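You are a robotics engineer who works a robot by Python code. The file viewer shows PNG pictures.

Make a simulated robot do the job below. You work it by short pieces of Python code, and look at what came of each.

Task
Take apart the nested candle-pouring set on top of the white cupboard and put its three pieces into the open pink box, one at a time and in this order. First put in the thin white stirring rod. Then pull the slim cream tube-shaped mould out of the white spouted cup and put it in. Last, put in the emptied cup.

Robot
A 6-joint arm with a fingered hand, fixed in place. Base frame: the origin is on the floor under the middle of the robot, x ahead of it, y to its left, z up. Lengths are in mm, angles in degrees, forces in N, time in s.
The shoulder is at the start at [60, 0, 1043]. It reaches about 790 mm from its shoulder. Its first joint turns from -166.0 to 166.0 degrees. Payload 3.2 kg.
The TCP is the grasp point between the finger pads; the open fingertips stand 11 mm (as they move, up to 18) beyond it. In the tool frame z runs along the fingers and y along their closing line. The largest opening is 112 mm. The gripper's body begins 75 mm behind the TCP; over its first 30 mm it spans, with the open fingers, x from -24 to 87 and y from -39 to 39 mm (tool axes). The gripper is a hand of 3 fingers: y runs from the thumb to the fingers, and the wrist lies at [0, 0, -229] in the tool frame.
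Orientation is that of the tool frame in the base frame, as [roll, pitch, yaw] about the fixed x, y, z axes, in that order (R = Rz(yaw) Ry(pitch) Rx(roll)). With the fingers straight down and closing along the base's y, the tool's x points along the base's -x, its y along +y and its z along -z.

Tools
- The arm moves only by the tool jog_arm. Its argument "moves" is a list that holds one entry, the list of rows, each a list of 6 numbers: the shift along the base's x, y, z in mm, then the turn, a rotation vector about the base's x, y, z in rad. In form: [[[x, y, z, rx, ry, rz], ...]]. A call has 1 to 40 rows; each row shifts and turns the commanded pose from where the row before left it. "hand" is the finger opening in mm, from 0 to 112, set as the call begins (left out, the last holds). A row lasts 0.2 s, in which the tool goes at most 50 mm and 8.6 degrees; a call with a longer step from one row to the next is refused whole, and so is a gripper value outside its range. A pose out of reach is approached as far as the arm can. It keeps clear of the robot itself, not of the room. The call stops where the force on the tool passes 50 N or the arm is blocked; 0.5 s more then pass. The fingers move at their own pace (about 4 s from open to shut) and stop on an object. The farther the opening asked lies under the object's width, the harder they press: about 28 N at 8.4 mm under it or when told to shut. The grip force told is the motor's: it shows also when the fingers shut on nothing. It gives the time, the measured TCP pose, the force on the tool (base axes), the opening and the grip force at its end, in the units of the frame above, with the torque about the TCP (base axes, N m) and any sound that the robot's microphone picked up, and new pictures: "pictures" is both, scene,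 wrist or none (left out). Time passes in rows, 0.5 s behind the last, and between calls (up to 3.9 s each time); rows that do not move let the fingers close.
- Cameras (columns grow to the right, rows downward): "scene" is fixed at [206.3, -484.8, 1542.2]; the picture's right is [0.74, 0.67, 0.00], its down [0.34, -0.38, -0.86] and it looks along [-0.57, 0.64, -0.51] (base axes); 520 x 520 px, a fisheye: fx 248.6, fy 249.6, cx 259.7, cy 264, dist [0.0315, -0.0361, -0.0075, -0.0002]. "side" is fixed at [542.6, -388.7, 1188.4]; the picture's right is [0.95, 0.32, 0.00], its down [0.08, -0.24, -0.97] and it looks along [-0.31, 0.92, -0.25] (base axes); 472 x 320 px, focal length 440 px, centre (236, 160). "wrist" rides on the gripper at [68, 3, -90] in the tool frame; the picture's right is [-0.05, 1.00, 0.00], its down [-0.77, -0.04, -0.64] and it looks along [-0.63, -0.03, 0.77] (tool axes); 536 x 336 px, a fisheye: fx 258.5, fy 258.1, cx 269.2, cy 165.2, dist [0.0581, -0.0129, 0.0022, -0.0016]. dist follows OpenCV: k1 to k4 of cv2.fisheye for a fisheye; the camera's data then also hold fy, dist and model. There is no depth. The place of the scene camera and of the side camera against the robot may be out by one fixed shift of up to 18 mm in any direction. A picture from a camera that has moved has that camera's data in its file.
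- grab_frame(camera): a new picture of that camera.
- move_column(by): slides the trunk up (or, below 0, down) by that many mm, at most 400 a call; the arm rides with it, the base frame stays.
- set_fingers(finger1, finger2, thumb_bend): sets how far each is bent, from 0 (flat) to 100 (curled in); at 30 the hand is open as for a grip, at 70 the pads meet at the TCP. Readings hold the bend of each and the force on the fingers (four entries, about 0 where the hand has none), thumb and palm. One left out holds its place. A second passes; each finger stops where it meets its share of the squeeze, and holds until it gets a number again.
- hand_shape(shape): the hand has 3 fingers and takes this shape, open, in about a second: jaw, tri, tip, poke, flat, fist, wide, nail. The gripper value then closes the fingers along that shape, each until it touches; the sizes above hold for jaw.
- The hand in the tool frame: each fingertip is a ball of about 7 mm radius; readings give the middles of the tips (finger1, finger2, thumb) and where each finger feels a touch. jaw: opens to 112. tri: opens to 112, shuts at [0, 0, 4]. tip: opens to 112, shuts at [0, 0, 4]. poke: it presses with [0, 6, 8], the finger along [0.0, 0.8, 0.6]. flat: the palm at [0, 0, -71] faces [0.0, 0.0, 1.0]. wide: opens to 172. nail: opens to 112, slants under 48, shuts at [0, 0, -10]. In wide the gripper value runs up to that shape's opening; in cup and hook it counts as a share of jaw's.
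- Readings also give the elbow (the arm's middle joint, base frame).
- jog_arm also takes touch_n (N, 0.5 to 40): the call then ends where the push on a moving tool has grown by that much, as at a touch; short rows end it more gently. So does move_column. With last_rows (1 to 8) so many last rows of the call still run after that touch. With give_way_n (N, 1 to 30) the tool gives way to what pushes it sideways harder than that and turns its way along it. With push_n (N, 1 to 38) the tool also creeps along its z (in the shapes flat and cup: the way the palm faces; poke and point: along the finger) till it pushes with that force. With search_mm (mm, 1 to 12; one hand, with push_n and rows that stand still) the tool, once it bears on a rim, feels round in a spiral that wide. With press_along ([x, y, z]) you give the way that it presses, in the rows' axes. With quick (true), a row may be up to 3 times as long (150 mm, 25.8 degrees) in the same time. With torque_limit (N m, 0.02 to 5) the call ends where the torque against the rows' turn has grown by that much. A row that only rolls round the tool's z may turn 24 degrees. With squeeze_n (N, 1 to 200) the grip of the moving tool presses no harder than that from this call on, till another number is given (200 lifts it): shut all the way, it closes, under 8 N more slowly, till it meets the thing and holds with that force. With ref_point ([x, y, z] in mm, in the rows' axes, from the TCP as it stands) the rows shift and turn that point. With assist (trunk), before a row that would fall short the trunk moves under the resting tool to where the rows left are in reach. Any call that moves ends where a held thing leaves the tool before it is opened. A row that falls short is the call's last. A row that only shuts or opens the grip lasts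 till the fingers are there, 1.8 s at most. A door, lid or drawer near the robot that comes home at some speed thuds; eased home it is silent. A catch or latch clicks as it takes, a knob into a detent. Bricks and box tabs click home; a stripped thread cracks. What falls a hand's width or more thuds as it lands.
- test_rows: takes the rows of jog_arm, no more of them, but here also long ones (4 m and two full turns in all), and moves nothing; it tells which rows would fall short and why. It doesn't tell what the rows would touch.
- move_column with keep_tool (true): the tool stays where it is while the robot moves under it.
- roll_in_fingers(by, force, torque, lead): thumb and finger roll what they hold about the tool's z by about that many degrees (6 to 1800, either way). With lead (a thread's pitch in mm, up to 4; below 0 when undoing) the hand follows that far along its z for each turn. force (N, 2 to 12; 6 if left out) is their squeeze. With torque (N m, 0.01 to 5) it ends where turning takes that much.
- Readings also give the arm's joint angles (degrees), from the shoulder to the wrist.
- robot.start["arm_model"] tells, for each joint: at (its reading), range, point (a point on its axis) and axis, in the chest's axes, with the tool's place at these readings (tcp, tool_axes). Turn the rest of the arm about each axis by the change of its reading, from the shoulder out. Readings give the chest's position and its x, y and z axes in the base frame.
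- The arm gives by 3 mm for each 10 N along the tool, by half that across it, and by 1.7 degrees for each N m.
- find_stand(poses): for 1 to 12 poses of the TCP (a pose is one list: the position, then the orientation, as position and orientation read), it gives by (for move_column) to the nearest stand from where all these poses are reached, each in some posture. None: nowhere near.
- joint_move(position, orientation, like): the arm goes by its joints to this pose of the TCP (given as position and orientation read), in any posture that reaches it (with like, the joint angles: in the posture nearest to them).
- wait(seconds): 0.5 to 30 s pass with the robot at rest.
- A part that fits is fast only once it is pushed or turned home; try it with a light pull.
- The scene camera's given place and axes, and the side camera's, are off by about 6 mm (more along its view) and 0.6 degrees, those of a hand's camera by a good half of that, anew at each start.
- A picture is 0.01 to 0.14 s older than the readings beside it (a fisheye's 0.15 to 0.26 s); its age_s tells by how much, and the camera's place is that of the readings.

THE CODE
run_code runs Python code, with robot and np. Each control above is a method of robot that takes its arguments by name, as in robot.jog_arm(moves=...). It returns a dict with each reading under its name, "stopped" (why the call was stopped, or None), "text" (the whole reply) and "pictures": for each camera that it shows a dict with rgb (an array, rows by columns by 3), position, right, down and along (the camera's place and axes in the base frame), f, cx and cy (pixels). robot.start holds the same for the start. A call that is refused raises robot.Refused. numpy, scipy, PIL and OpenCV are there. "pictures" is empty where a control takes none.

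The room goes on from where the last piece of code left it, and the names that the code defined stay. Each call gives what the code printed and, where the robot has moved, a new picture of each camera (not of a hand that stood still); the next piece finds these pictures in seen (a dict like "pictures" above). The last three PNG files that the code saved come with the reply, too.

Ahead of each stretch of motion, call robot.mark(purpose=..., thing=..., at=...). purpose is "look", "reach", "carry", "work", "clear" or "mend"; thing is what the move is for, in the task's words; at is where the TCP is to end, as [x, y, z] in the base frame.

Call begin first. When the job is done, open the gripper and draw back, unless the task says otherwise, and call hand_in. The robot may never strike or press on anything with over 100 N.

Request:
begin()

```text
The code runs in /workdir/runs/start0.
t: 0.0
position: [336.3, 56.8, 1178.7]
orientation: [179.9, 0.2, 180.0]
wrist_force: [-0.1, 0.2, -0.3]
ft_torque: [0.02, 0.01, -0.02]
gripper_width: 112.1
grasp_force: 0.0
shape: jaw
bend: [30.0, 30.0, 30.0]
finger forces: [0.0, 0.0, 0.0, 0.0, 0.0, 0.0]
fingertips: [[10.4, 62.2, 4.6], [-9.8, 62.3, 5.1], [-0.3, -63.3, 3.4]]
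joint angles: [-11.6, -1.2, 0.0, 83.7, -41.0, 120.4, -119.5]
elbow: [87.7, 6.7, 1339.1]
trunk travel left (down, up): [-526.0, 64.0]
chest position: [-1.1, 0.5, 1044.2]
chest axes: [[1.0, 0.0004, 0.0], [-0.0004, 1.0, -0.0001], [0.0, 0.0001, 1.0]]
at 0 s; pictures: scene, wrist, side
```

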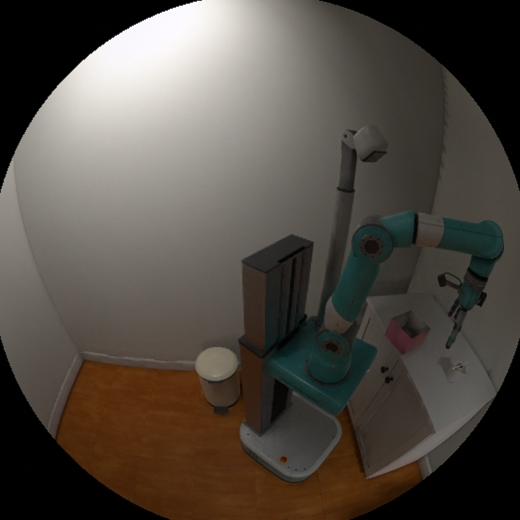

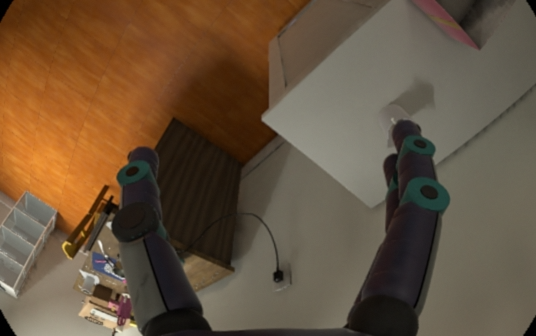

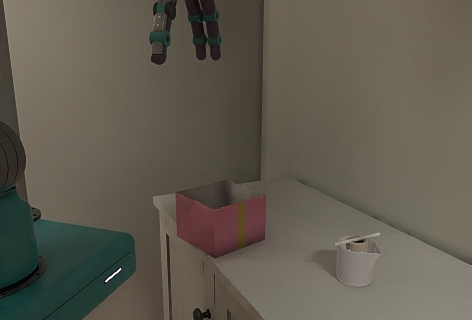

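```python
import numpy as np, cv2
from PIL import Image
s=robot.start
print({k:v for k,v in s.items() if k not in('pictures',)})
for c,p in s['pictures'].items():
    print(c,{k:v for k,v in p.items() if k!='rgb'})
def crop(p,x0,y0,x1,y1,k,name,gamma=1.0):
    a=p['rgb'][y0:y1,x0:x1].astype(float)
    lo,hi=np.percentile(a,0.2),np.percentile(a,99.95)
    a=np.clip((a-lo)/(hi-lo),0,1)**gamma*255
    Image.fromarray(a.astype('uint8')).resize(((x1-x0)*k,(y1-y0)*k),Image.BICUBIC).save(name)
P=s['pictures']
crop(P['side'],315,215,405,300,10,'a.png')
crop(P['scene'],370,290,510,410,7,'b.png')
crop(P['wrist'],350,0,536,160,5,'c.png')
```

```text
{'stopped': None, 'text': 't: 0.0\nposition: [336.3, 56.8, 1178.7]\norientation: [179.9, 0.2, 180.0]\nwrist_force: [-0.1, 0.2, -0.3]\nft_torque: [0.02, 0.01, -0.02]\ngripper_width: 112.1\ngrasp_force: 0.0\nshape: jaw\nbend: [30.0, 30.0, 30.0]\nfinger forces: [0.0, 0.0, 0.0, 0.0, 0.0, 0.0]\nfingertips: [[10.4, 62.2, 4.6], [-9.8, 62.3, 5.1], [-0.3, -63.3, 3.4]]\njoint angles: [-11.6, -1.2, 0.0, 83.7, -41.0, 120.4, -119.5]\nelbow: [87.7, 6.7, 1339.1]\ntrunk travel left (down, up): [-526.0, 64.0]\nchest position: [-1.1, 0.5, 1044.2]\nchest axes: [[1.0, 0.0004, 0.0], [-0.0004, 1.0, -0.0001], [0.0, 0.0001, 1.0]]', 't': 0.0, 'position': [336.3, 56.8, 1178.7], 'orientation': [179.9, 0.2, 180.0], 'wrist_force': [-0.1, 0.2, -0.3], 'ft_torque': [0.02, 0.01, -0.02], 'gripper_width': 112.1, 'grasp_force': 0.0, 'shape': 'jaw', 'bend': [30.0, 30.0, 30.0], 'finger forces': [0.0, 0.0, 0.0, 0.0, 0.0, 0.0], 'fingertips': [[10.4, 62.2, 4.6], [-9.8, 62.3, 5.1], [-0.3, -63.3, 3.4]], 'joint angles': [-11.6, -1.2, 0.0, 83.7, -41.0, 120.4, -119.5], 'elbow': [87.7, 6.7, 1339.1], 'trunk travel left (down, up)': [-526.0, 64.0], 'chest position': [-1.1, 0.5, 1044.2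], 'chest axes': [[1.0, 0.0004, 0.0], [-0.0004, 1.0, -0.0001], [0.0, 0.0001, 1.0]], 'arm_model': {'at': [-11.56, -1.23, 0.0, 83.74, -41.05, 120.4, -119.52], 'range': [[-164.0, 164.0], [-84.0, 118.0], [0.0, 0.0], [2.0, 147.0], [-164.0, 164.0], [-164.0, 164.0], [-172.0, 172.0]], 'point': [[60.0, -0.1, -152.2], [60.0, -0.1, 0.1], [58.2, -0.5, 88.8], [87.0, 5.4, 296.5], [163.9, 21.1, 341.0], [336.5, 56.4, 364.1], [336.5, 56.5, 294.1]], 'axis': [[0.0, 0.0001, -1.0], [-0.2004, 0.9797, 0.0001], [0.0, 0.0, 0.0], [-0.2004, 0.9797, 0.0001], [0.9714, 0.1987, 0.1303], [0.4276, 0.7541, -0.4986], [0.0008, 0.0017, -1.0]], 'slides': [False, False, False, False, False, False, False], 'tcp': [336.6, 56.8, 135.4], 'tool_axes': [[-1.0, 0.0007, -0.0008], [0.0007, 1.0, 0.0017], [0.0008, 0.0017, -1.0]]}}
scene {'position': array([ 206.3, -484.8, 1542.2]), 'right': array([0.7433, 0.6689, 0.    ]), 'down': array([ 0.3421, -0.3801, -0.8594]), 'along': array([-0.5749,  0.6388, -0.5114]), 'f': 248.6, 'cx': 259.7, 'cy': 264.0, 'fy': 249.6, 'dist': array([ 0.0315, -0.0361, -0.0075, -0.0002]), 'model': 'fisheye', 'age_s': 0.259}
wrist {'position': array([ 268.3,   59.4, 1267.8]), 'right': array([0.0466, 0.9989, 0.0039]), 'down': array([ 0.7699, -0.0384,  0.6371]), 'along': array([ 0.6365, -0.0268, -0.7708]), 'f': 258.5, 'cx': 269.2, 'cy': 165.2, 'fy': 258.1, 'dist': array([ 0.0581, -0.0129,  0.0022, -0.0016]), 'model': 'fisheye', 'age_s': 0.172}
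side {'position': array([ 542.6, -388.7, 1188.4]), 'right': array([0.9461, 0.3239, 0.    ]), 'down': array([ 0.0808, -0.2361, -0.9684]), 'along': array([-0.3136,  0.9162, -0.2495]), 'f': 439.6, 'cx': 236.0, 'cy': 160.0, 'age_s': 0.053}
at 0 s; pictures: a.png, b.png, c.png
```

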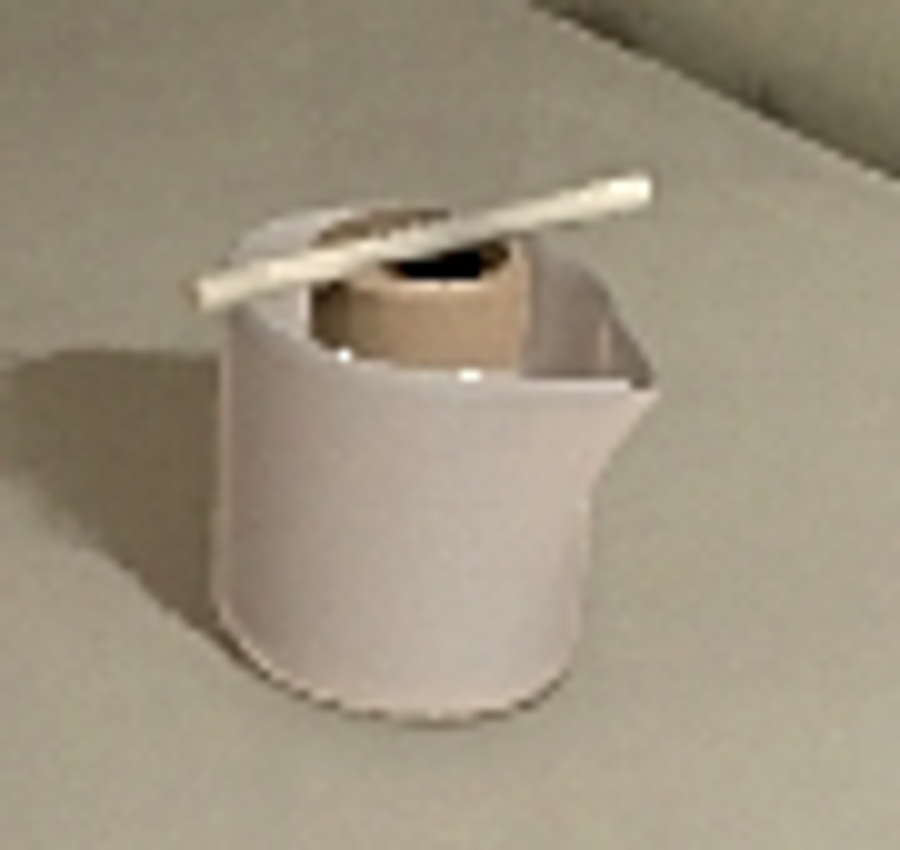

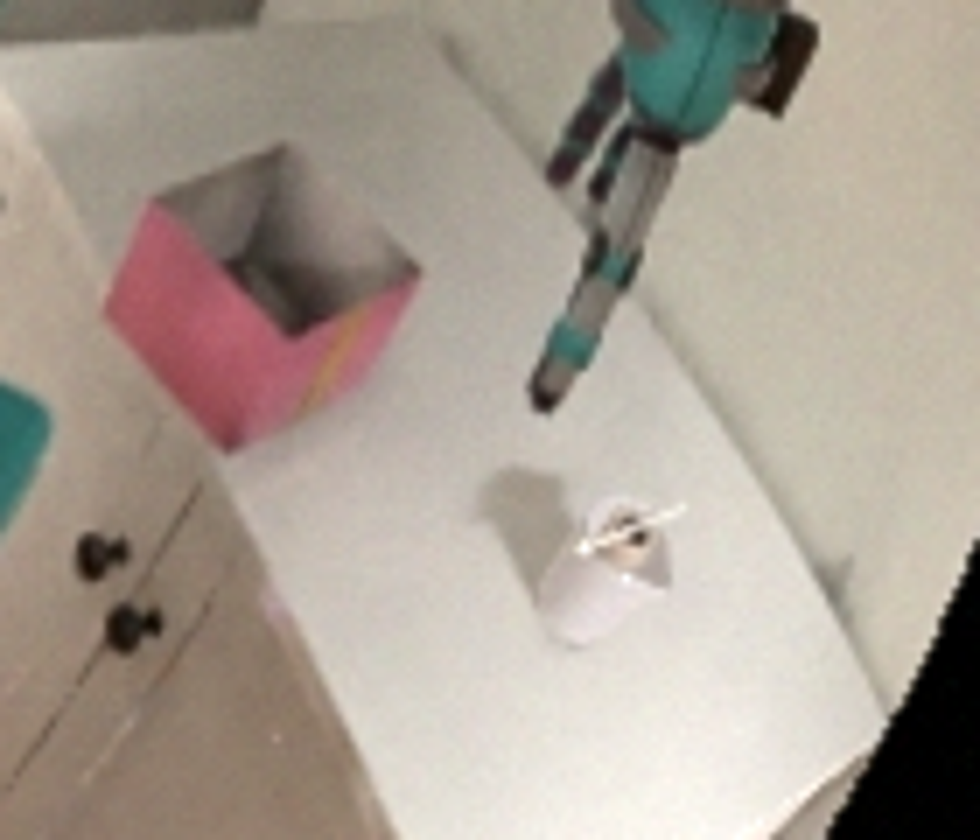

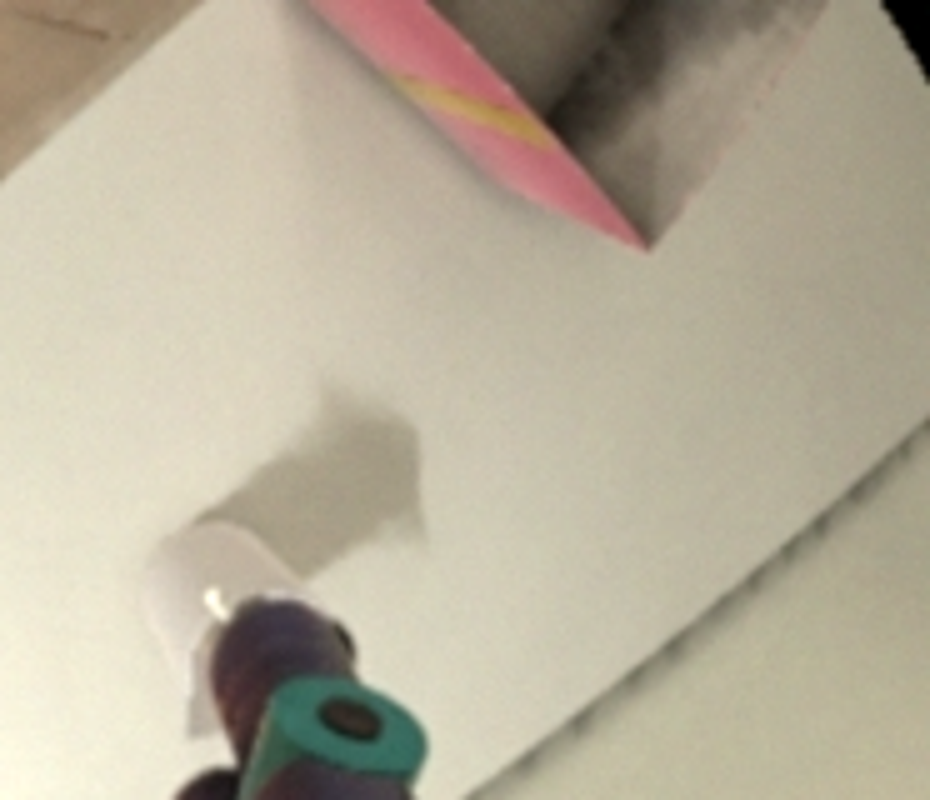

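```python
from scipy.spatial.transform import Rotation as Rot
from scipy.optimize import least_squares
def ray(p,u,v):
    fy=p.get('fy',p['f'])
    x=(u-p['cx'])/p['f']; y=(v-p['cy'])/fy
    if p.get('model')=='fisheye':
        td=np.hypot(x,y); k=p['dist']; t=td
        for i in range(30):
            f=t*(1+k[0]*t**2+k[1]*t**4+k[2]*t**6+k[3]*t**8)-td
            t-=f/(1+3*k[0]*t**2+5*k[1]*t**4+7*k[2]*t**6+9*k[3]*t**8)
        d=np.array([np.sin(t)*x/max(td,1e-9),np.sin(t)*y/max(td,1e-9),np.cos(t)])
    else: d=np.array([x,y,1.])
    w=d[0]*np.array(p['right'])+d[1]*np.array(p['down'])+d[2]*np.array(p['along'])
    return np.array(p['position'],float),w/np.linalg.norm(w)
def proj(p,X):
    d=np.array(X,float)-p['position']
    x,y,z=d@p['right'],d@p['down'],d@p['along']
    fy=p.get('fy',p['f'])
    if p.get('model')=='fisheye':
        r=np.hypot(x,y); t=np.arctan2(r,z); k=p['dist']
        td=t*(1+k[0]*t**2+k[1]*t**4+k[2]*t**6+k[3]*t**8)
        return np.stack([p['cx']+p['f']*td*x/r,p['cy']+fy*td*y/r],-1)
    return np.stack([p['cx']+p['f']*x/z,p['cy']+fy*y/z],-1)
def tri(*rs):
    A=np.zeros((3,3));b=np.zeros(3)
    for o,d in rs:
        M=np.eye(3)-np.outer(d,d);A+=M;b+=M@o
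    X=np.linalg.solve(A,b)
    return X.round(1),[round(float(np.linalg.norm(np.cross(X-o,d))),1) for o,d in rs]
def onz(r,z):
    o,d=r; return (o+d*(z-o[2])/d[2]).round(1)
def avg(cam,n=8):
    ps=[]
    for i in range(n):
        r=robot.grab_frame(camera=cam); ps.append(r['pictures'][cam])
    p=dict(ps[-1]); p['rgb']=np.mean([q['rgb'].astype(float) for q in ps],0); return p
A0={c:avg(c) for c in('scene','side','wrist')}
print(robot.grab_frame(camera='side')['text'])
crop(A0['side'],140,160,300,280,6,'a.png')
crop(A0['scene'],370,290,510,410,7,'b.png')
crop(A0['side'],315,215,405,300,10,'c.png')
```

```text
taken
at 0 s; pictures: a.png, b.png, c.png
```

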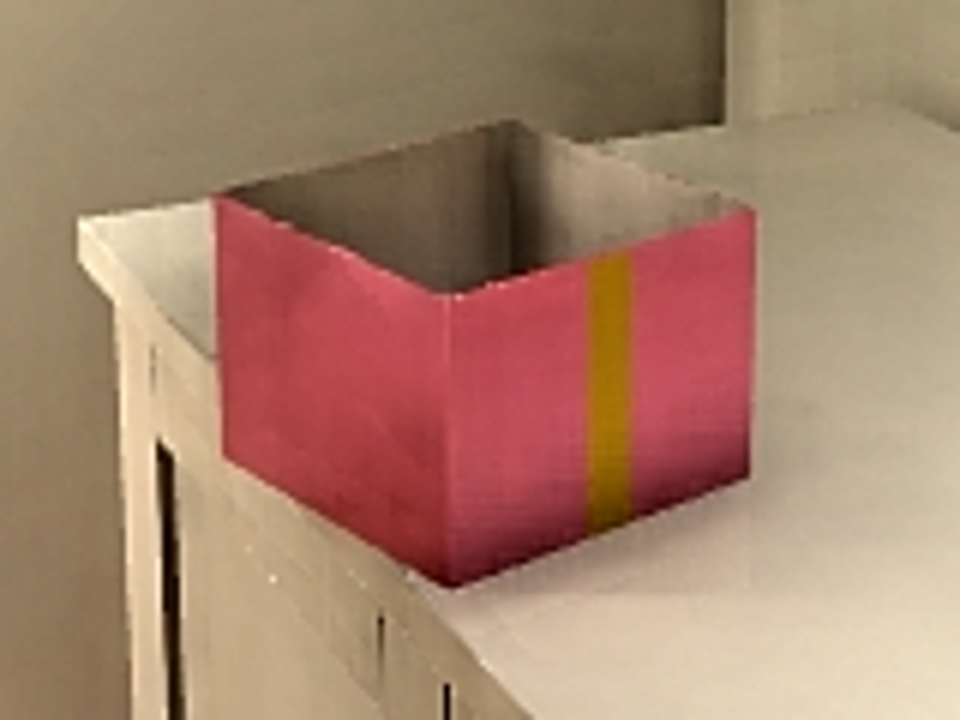

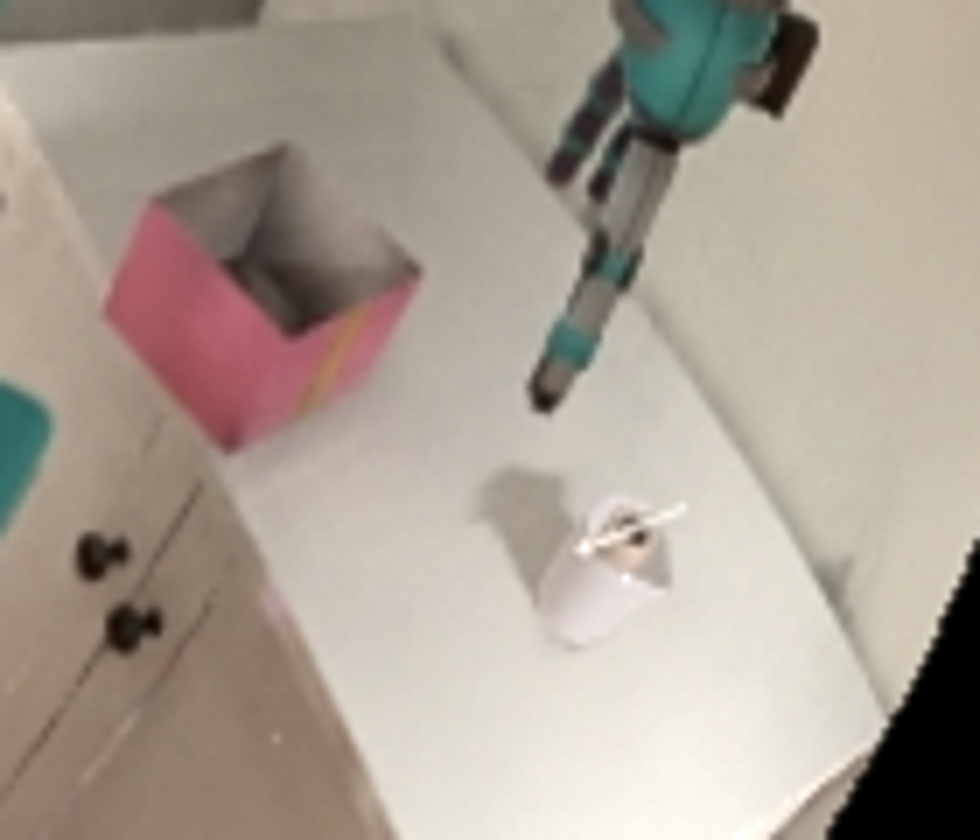

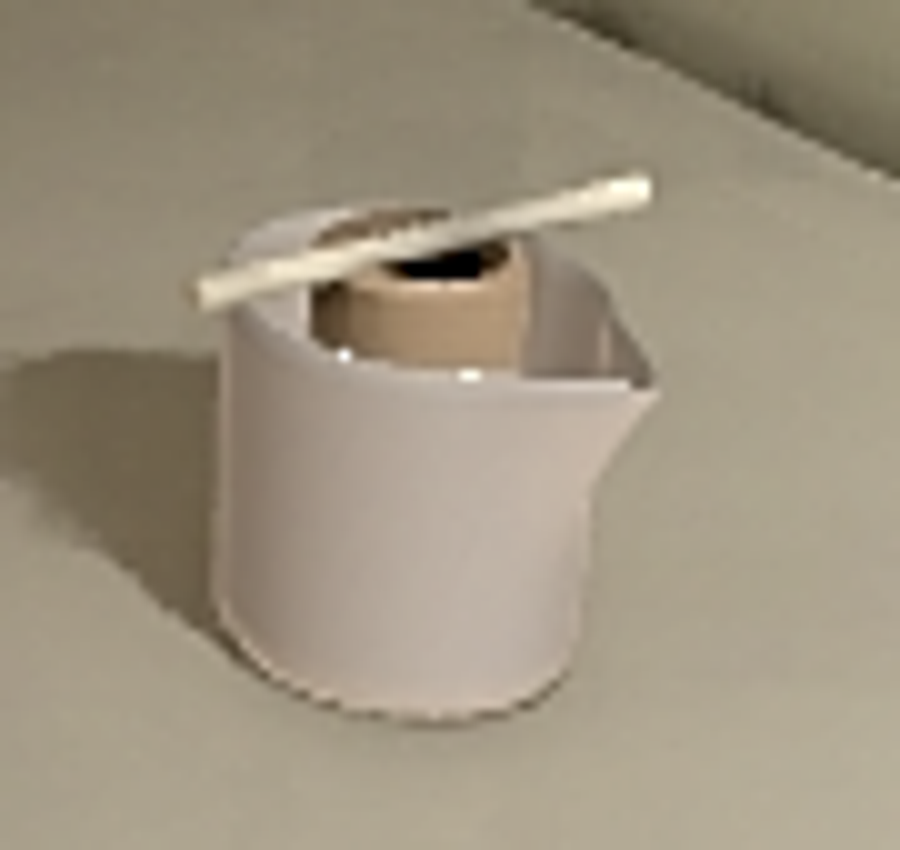

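```python
sd=lambda X,Y:ray(A0['side'],140+X/6,160+Y/6)
sd2=lambda X,Y:ray(A0['side'],315+X/10,215+Y/10)
sc=lambda X,Y:ray(A0['scene'],370+X/7,290+Y/7)
wr=lambda X,Y:ray(A0['wrist'],350+X/5,Y/5)
print('box L',tri(sd(215,195),sc(152,202)))
print('box near',tri(sd(450,298),sc(295,338)))
print('box R',tri(sd(756,207),sc(423,270)),tri(sd(756,207),sc(423,270),wr(650,251)),tri(sd(756,207),wr(650,251)))
print('box far',tri(sd(512,118),sc(285,141)))
print('box near bot',tri(sd(452,590),sc(229,455)))
print('box L bot',tri(sd(224,458),sc(104,315)))
print('box R bot',tri(sd(750,476),wr(505,188)))
print('rod L',tri(sd2(200,295),sc(578,549)),tri(sd2(200,295),wr(211,595)))
print('rod R',tri(sd2(650,187),sc(686,508)))
print('spout',tri(sd2(659,392),sc(670,588)),tri(sd2(659,392),wr(190,738)))
print('mould',tri(sd2(420,255),sc(632,535)))
def Rm(o): return Rot.from_euler('xyz',o,degrees=True).as_matrix()
R=Rm(s['orientation']);tips=np.array(s['fingertips'])@R.T+s['position']
print(tips)
for c in A0: print(c,proj(A0[c],tips))
def crop(p,x0,y0,x1,y1,k,name,gamma=1.0,pts=None,lines=None):
    a=p['rgb'][y0:y1,x0:x1].astype(float)
    lo,hi=np.percentile(a,0.2),np.percentile(a,99.95)
    a=np.clip((a-lo)/(hi-lo),0,1)**gamma*255
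    im=np.array(Image.fromarray(a.astype('uint8')).resize(((x1-x0)*k,(y1-y0)*k),Image.BICUBIC))
    if pts is not None:
        for q in proj(p,np.array(pts)):
            cv2.circle(im,(int((q[0]-x0)*k),int((q[1]-y0)*k)),3,(0,255,0),-1)
    if lines is not None:
        for L in lines:
            q=((proj(p,np.array(L))-[x0,y0])*k).astype(np.int32)
            cv2.polylines(im,[q],False,(255,0,0),1,cv2.LINE_AA)
    Image.fromarray(im).save(name)
crop(A0['side'],130,0,240,80,8,'a.png',pts=tips)
crop(A0['scene'],425,280,495,360,10,'b.png',pts=tips)
crop(A0['wrist'],0,0,536,336,2,'c.png',pts=tips,gamma=.7)
```

```text
box L (array([164.7, 344.5, 910. ]), [3.4, 3.4])
box near (array([271.8, 285.6, 910.3]), [1.3, 1.3])
box R (array([334.3, 391.8, 909.6]), [3.2, 3.2]) (array([335.7, 395.4, 909.3]), [1.5, 5.3, 4.4]) (array([337.3, 395.4, 912.1]), [1.8, 1.8])
box far (array([225.1, 457.9, 908.5]), [4.7, 4.7])
box near bot (array([271. , 284. , 816.3]), [2.5, 2.5])
box L bot (array([164.5, 345.4, 817.2]), [3.0, 3.0])
box R bot (array([338.5, 399.5, 817.9]), [4.8, 4.8])
rod L (array([481.7, 258.8, 886.3]), [3.8, 3.8]) (array([484.9, 268.9, 886.5]), [2.1, 2.1])
rod R (array([548.5, 318.6, 890.5]), [1.8, 1.8])
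spout (array([551.9, 267.3, 878.6]), [1.8, 1.8]) (array([555.2, 280.8, 876. ]), [2.7, 2.7])
mould (array([514.2, 282.6, 888.5]), [2.5, 2.5])
[[ 325.91574139  119.00793377 1174.17229102]
 [ 346.11736304  119.10880629 1173.74298052]
 [ 336.61225201   -6.49396947 1175.19059448]]
scene [[450.35354679 313.60182887]
 [456.39590974 316.46991971]
 [448.83143906 345.17964703]]
side [[202.77723403  58.75512546]
 [218.257058    59.26148679]
 [161.25069105  61.06395982]]
wrist [[405.65451764 126.48054411]
 [395.20779685 160.58980558]
 [139.47978623 157.22825374]]
at 0 s; pictures: a.png, b.png, c.png
```

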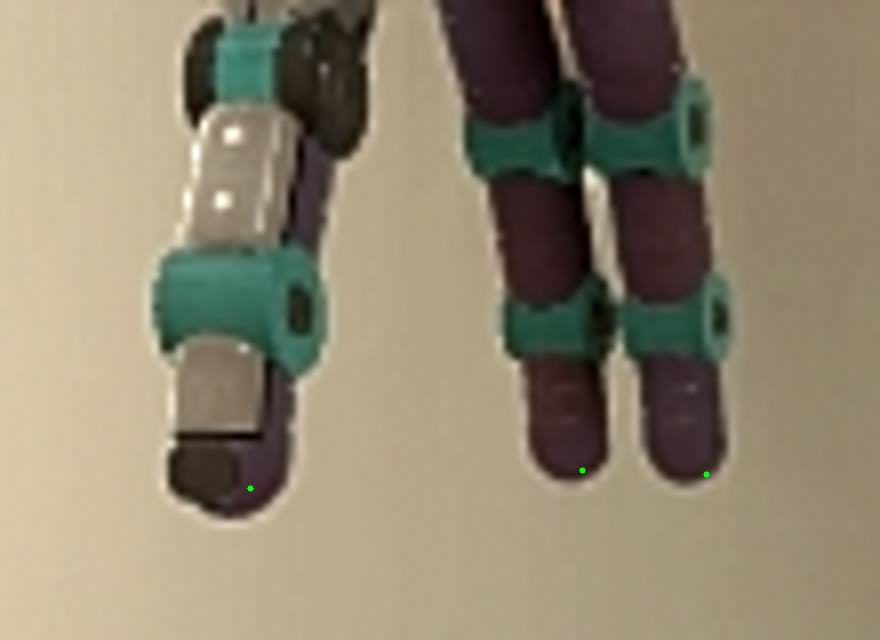

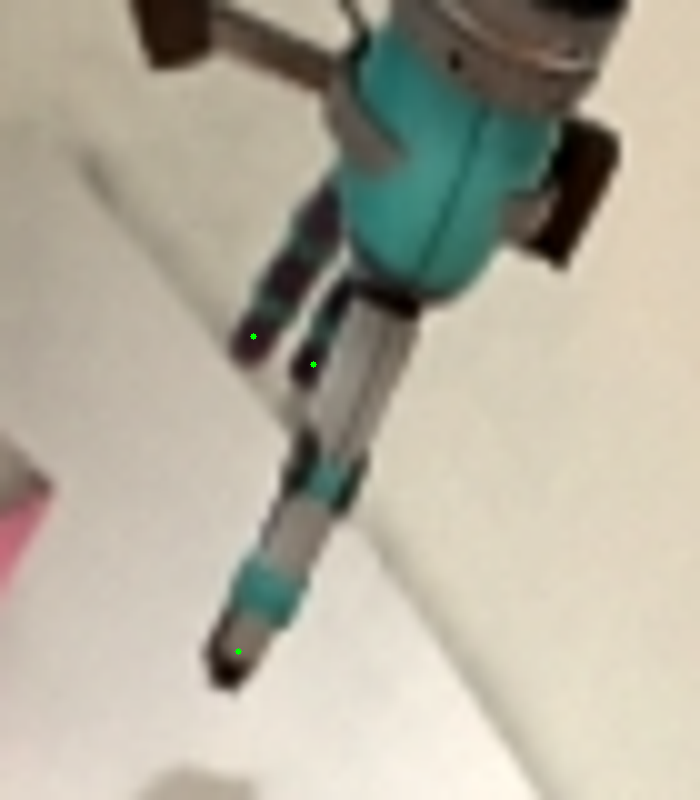

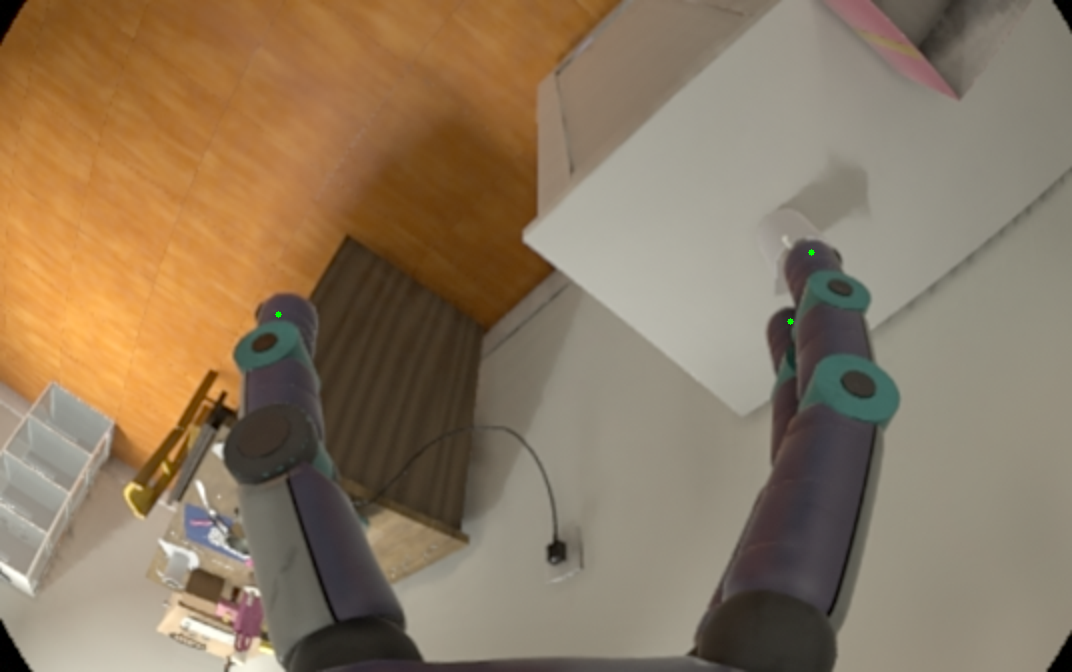

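```python
cur=dict(s)
def Rdown(yaw): return Rm([180,0,180+yaw])
def mkrows(p0,R0,wps,R1=None,v=40,w=7.0,nmin=2):
    pts=np.array([p0]+list(wps),float)
    if len(pts)>2:
        for it in range(3):
            q=[pts[0]]
            for i in range(len(pts)-1):
                a,b=pts[i],pts[i+1]
                if i>0:q.append(.75*a+.25*b)
                if i<len(pts)-2:q.append(.25*a+.75*b)
            q.append(pts[-1]);pts=np.array(q)
    L=np.r_[0,np.cumsum(np.linalg.norm(np.diff(pts,axis=0),axis=1))]
    rv=np.zeros(3) if R1 is None else Rot.from_matrix(R1@R0.T).as_rotvec()
    n=int(max(nmin,np.ceil(1.3*L[-1]/v),np.ceil(1.3*np.degrees(np.linalg.norm(rv))/w)))
    t=np.linspace(0,1,n+1); u=0.45*t+0.55*(3*t**2-2*t**3)
    X=np.stack([np.interp(u*L[-1],L,pts[:,i]) for i in range(3)],1)
    return [list(map(float,np.r_[X[i+1]-X[i],rv*(u[i+1]-u[i])])) for i in range(n)]
def show(r):
    global cur
    cur=r
    print(r['stopped']);print(r['text'])
    return r
def go(wps,R1=None,v=40,w=7.0,nmin=2,**kw):
    rows=mkrows(cur['position'],Rm(cur['orientation']),wps,R1,v,w,nmin)
    return show(robot.jog_arm(moves=[rows],**kw))
for X,Y in[(470,797),(700,618),(928,420)]: print('back edge',onz(wr(X,Y),816))
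print('corner',onz(ray(A0['wrist'],262,119),816),onz(ray(A0['wrist'],371,208),816))
rows=mkrows(cur['position'],Rm(cur['orientation']),[[490,268,1000]],Rdown(42))
rows+=[[26,24,-110,0,0,0],[0,0,80,0,0,0],[-266,80,0,0,0,0.3],[0,0,-130,0,0,0]]
print(robot.test_rows(moves=[rows])['text'])
```

```text
back edge [644.4 492.1 816. ]
back edge [534.  600.6 816. ]
back edge [410.3 723.4 816. ]
corner [521.3  35.  816. ] [811.1 321.1 816. ]
would fall short: row 13 (row 13: the arm is stretched; short by 11.0 mm and 0.0 degrees; another posture of the arm reaches the last pose; with assist the robot looks for a place from which the rows are in reach)
fingertips at the last pose, as now bent (base frame): [[192.0, 395.0, 835.0], [202.0, 412.0, 835.0], [305.0, 340.0, 836.0]]
at 0 s; pictures: scene, wrist, side
```

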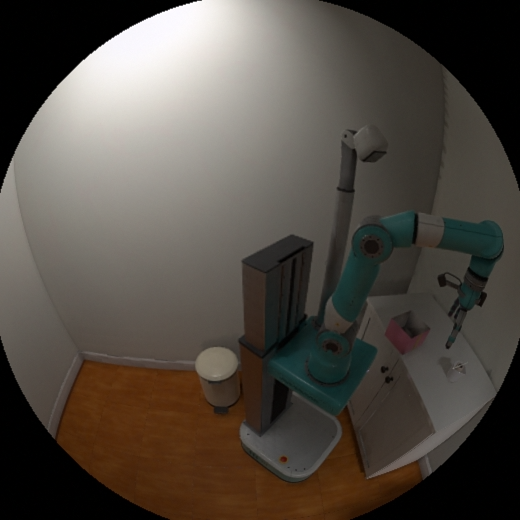

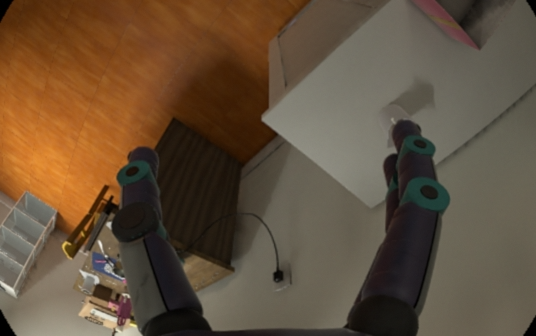

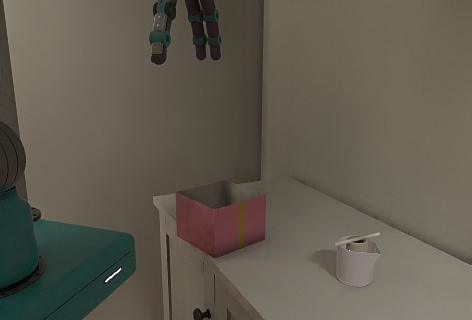

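```python
o=[180,0,-138]
for ps in ([[518,296,z]+o for z in(860,890,930,965)],[[514,288,z]+o for z in(860,890,930,965)],[[520,300,z]+o for z in(860,890,930,965)],[[520,300,z]+o for z in(860,890,930)]):
    r=robot.find_stand(poses=ps+[[250,372,835,180,0,-120],[250,372,980,180,0,-120]]);print(r['text'])
```

```text
by: None
by: None
by: None
by: None
at 0 s; pictures: scene, wrist, side
```

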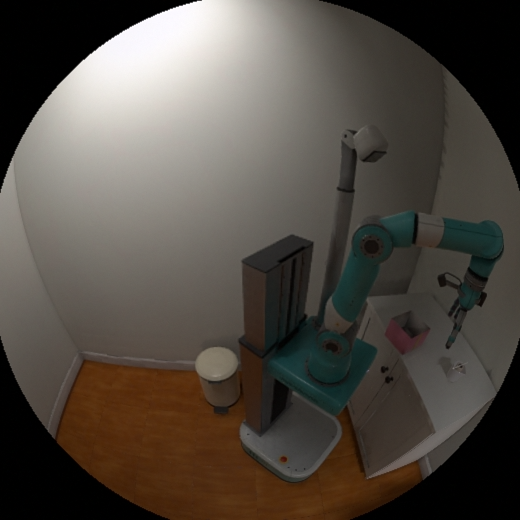

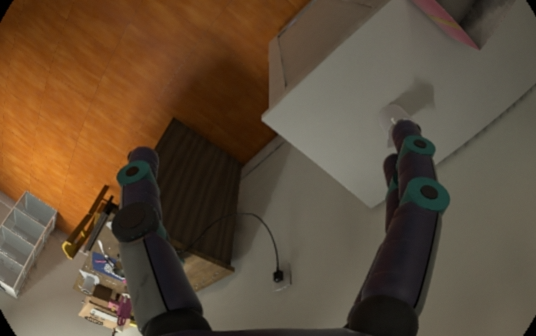

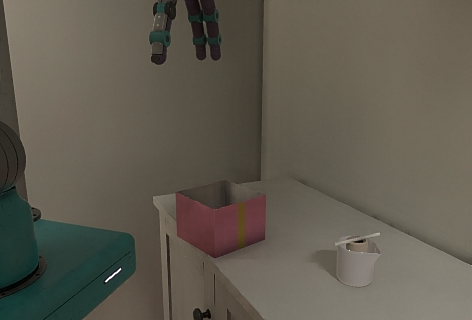

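```python
def Rlean(yaw,lean,az=33):
    a=np.radians(az); ax=np.array([np.sin(a),-np.cos(a),0])
    return Rot.from_rotvec(ax*np.radians(lean)).as_matrix()@Rdown(yaw)
eul=lambda R:list(map(float,Rot.from_matrix(R).as_euler('xyz',degrees=True)))
print(Rlean(42,10)[:,2])
for p in ([250,372,835,180,0,-120],[250,372,980,180,0,-120]): print(p,robot.find_stand(poses=[p])['text'])
for lean in(0,3,6,10):
    print(lean,[(z,robot.find_stand(poses=[[518,296,z]+eul(Rlean(42,lean))])['text']) for z in(860,890,930,965)])
def tst(poses):
    p=np.array(cur['position']);R=Rm(cur['orientation']);rows=[]
    for q,Rq in poses:
        rows.append(list(map(float,np.r_[np.array(q)-p,Rot.from_matrix(Rq@R.T).as_rotvec()])));p=np.array(q);R=Rq
    return robot.test_rows(moves=[rows])['text']
for lean in(0,3,6,10):
    R=Rlean(42,lean);print(lean,tst([([490,268,980],R),([518,296,890],R),([518,296,860],R),([518,296,930],R),([518,296,965],R)]))
```

```text
[ 0.14563362  0.09457558 -0.98480775]
[250, 372, 835, 180, 0, -120] by: 0.0
[250, 372, 980, 180, 0, -120] by: 0.0
0 [(860, 'by: None'), (890, 'by: None'), (930, 'by: None'), (965, 'by: None')]
3 [(860, 'by: None'), (890, 'by: None'), (930, 'by: None'), (965, 'by: None')]
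6 [(860, 'by: 0.0'), (890, 'by: 0.0'), (930, 'by: None'), (965, 'by: None')]
10 [(860, 'by: 0.0'), (890, 'by: 0.0'), (930, 'by: 0.0'), (965, 'by: 0.0')]
0 would fall short: row 5 (row 5: the arm is stretched; short by 13.0 mm and 0.0 degrees; the last pose is in reach with the trunk moved by 50.0 mm; with assist the robot looks for a place from which the rows are in reach)
fingertips at the last pose, as now bent (base frame): [[469.0, 336.0, 960.0], [484.0, 349.0, 960.0], [560.0, 249.0, 961.0]]
3 every row is in reach
fingertips at the last pose, as now bent (base frame): [[470.0, 336.0, 959.0], [484.0, 349.0, 960.0], [561.0, 249.0, 961.0]]
6 every row is in reach
fingertips at the last pose, as now bent (base frame): [[470.0, 336.0, 958.0], [485.0, 349.0, 960.0], [561.0, 249.0, 962.0]]
10 every row is in reach
fingertips at the last pose, as now bent (base frame): [[470.0, 336.0, 956.0], [485.0, 349.0, 960.0], [561.0, 250.0, 963.0]]
at 0 s; pictures: scene, wrist, side
```

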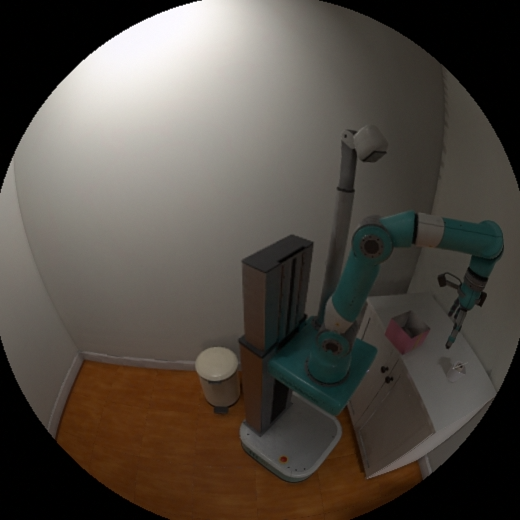

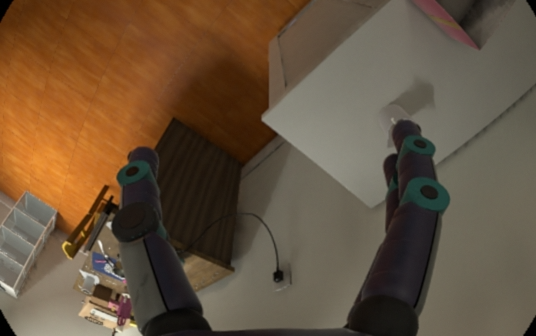

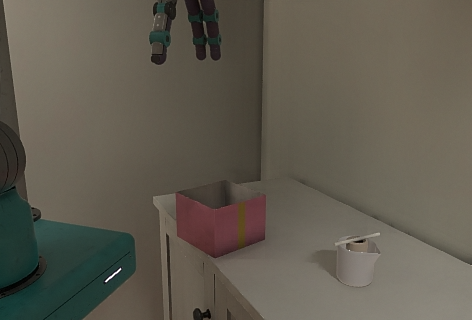

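```python
robot.mark(purpose="reach",thing="thin white stirring rod",at=[512,290,892])
r=go([[482,255,965]],Rlean(42,4,42),hand=60)
A1={c:avg(c,6) for c in('scene','side','wrist')};r1=r
q=proj(A1['wrist'],[516,292,870]).astype(int);print(q)
crop(A1['wrist'],q[0]-70,q[1]-75,q[0]+70,q[1]+65,7,'a.png')
crop(A1['side'],280,130,410,300,6,'b.png')
```

```text
None
t: 2.7
position: [481.9, 256.4, 965.0]
orientation: [179.9, 3.8, -138.2]
wrist_force: [1.1, -0.2, -0.5]
ft_torque: [-0.01, -0.03, 0.04]
gripper_width: 60.0
grasp_force: 0.1
shape: jaw
bend: [49.0, 49.0, 48.0]
finger forces: [0.0, 0.0, 0.0, 0.1, 0.0, 0.0]
fingertips: [[10.2, 36.3, 3.9], [-10.7, 36.0, 3.7], [-0.5, -38.5, 4.4]]
joint angles: [-30.9, 41.2, 0.0, 67.2, -22.0, 80.3, -124.1]
elbow: [248.5, 114.2, 1241.8]
joints allow a turn about the tool's z of: [290.0, -40.0]
trunk travel left (down, up): [-526.0, 64.0]
chest position: [-1.4, 0.4, 1044.2]
chest axes: [[1.0, 0.0, 0.0003], [0.0, 1.0, 0.0], [-0.0003, 0.0, 1.0]]
[276 124]
at 3 s; pictures: scene, wrist, side, a.png, b.png
```

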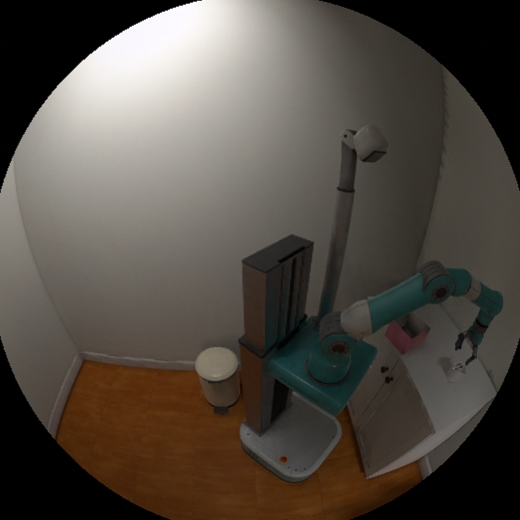

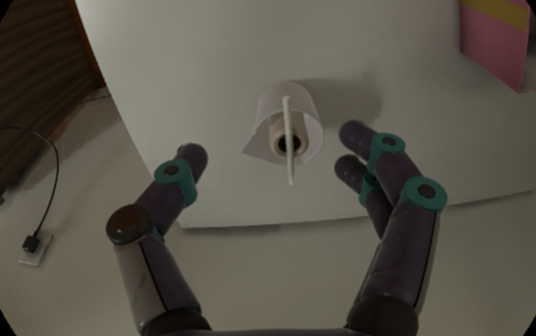

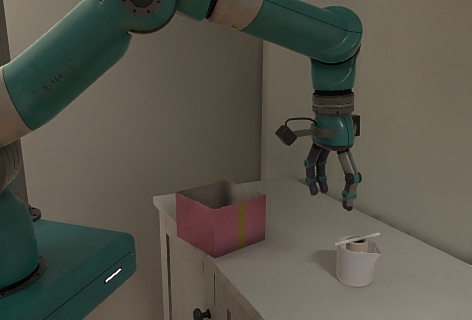

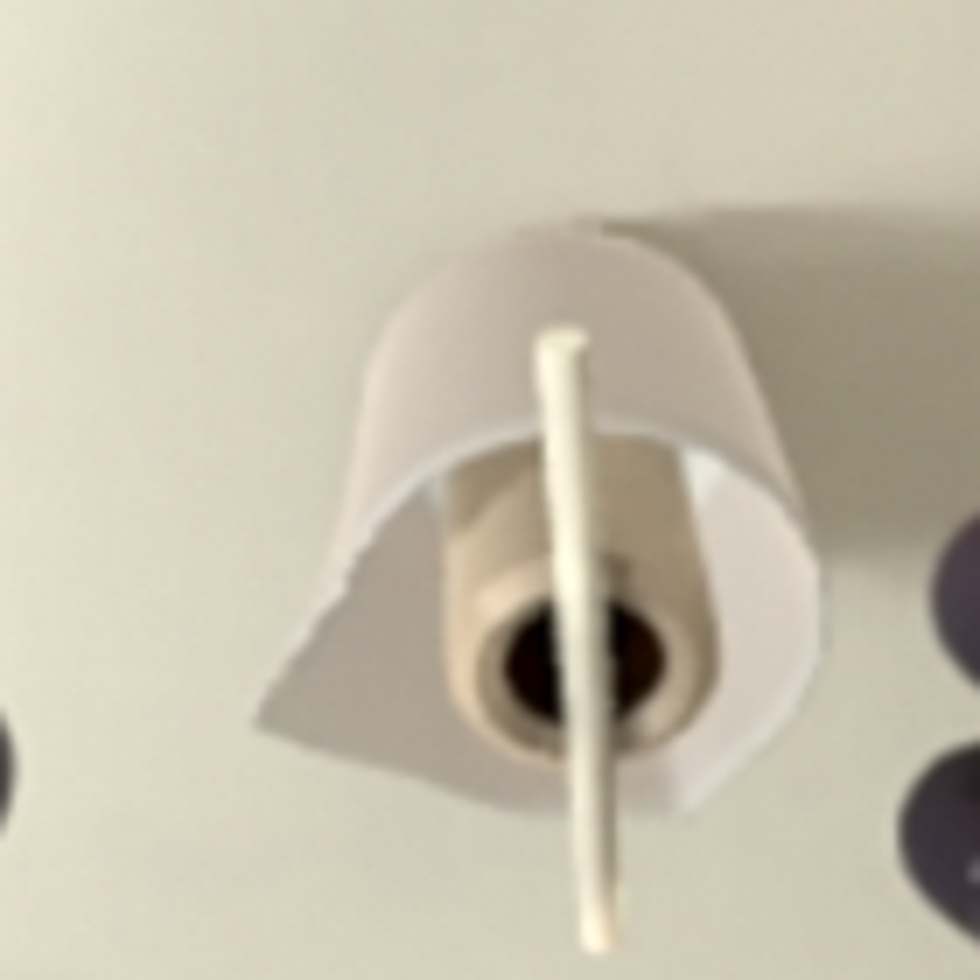

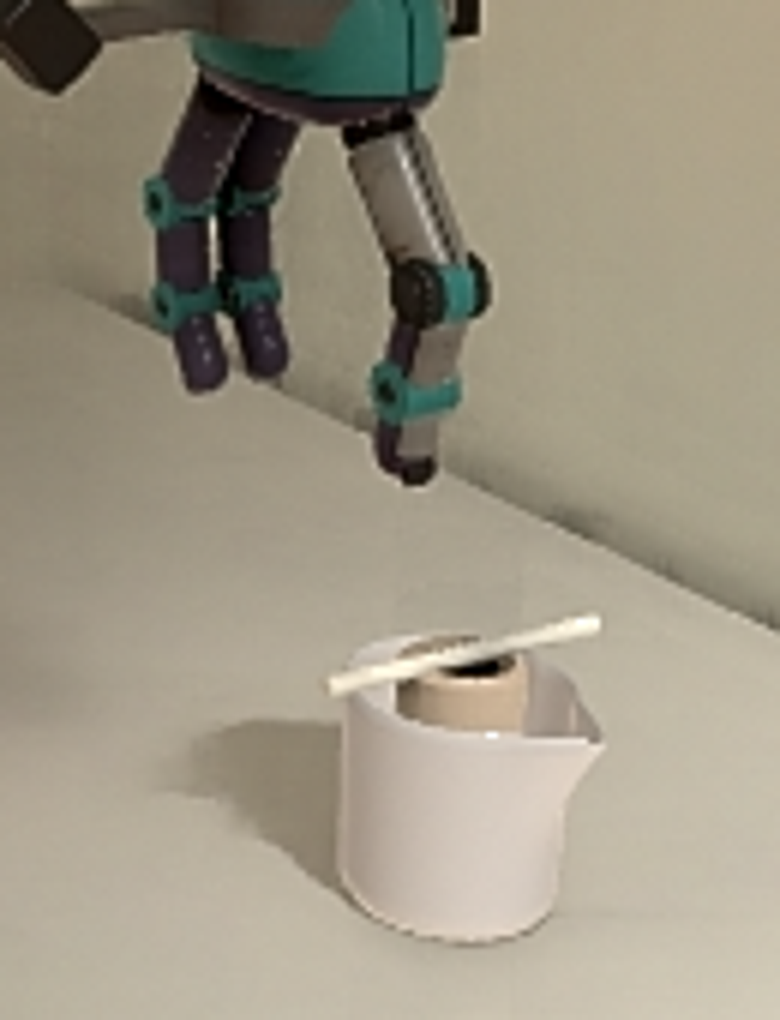

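```python
def tipsw(r): return np.array(r['fingertips'])@Rm(r['orientation']).T+r['position']
crop(A1['wrist'],150,100,420,220,5,'a.png',pts=tipsw(r1),gamma=.7)
crop(A1['wrist'],436,0,536,110,8,'b.png',gamma=.8)
crop(A1['scene'],435,320,495,390,14,'c.png',pts=tipsw(r1))
print((proj(A1['side'],tipsw(r1))-[280,130])*6)
print({k:v for k,v in A1['wrist'].items() if k!='rgb'})
```

```text
[[222.31245482 392.75715338]
 [289.82781011 377.48380136]
 [432.95279784 480.83027934]]
{'position': array([ 424.6,  209.2, 1050.9]), 'right': array([-0.6318,  0.7752,  0.0019]), 'down': array([0.5647, 0.4584, 0.6863]), 'along': array([ 0.5311,  0.4346, -0.7274]), 'f': 258.5, 'cx': 269.2, 'cy': 165.2, 'fy': 258.1, 'dist': array([ 0.0581, -0.0129,  0.0022, -0.0016]), 'model': 'fisheye', 'age_s': 0.169}
at 3 s; pictures: a.png, b.png, c.png
```

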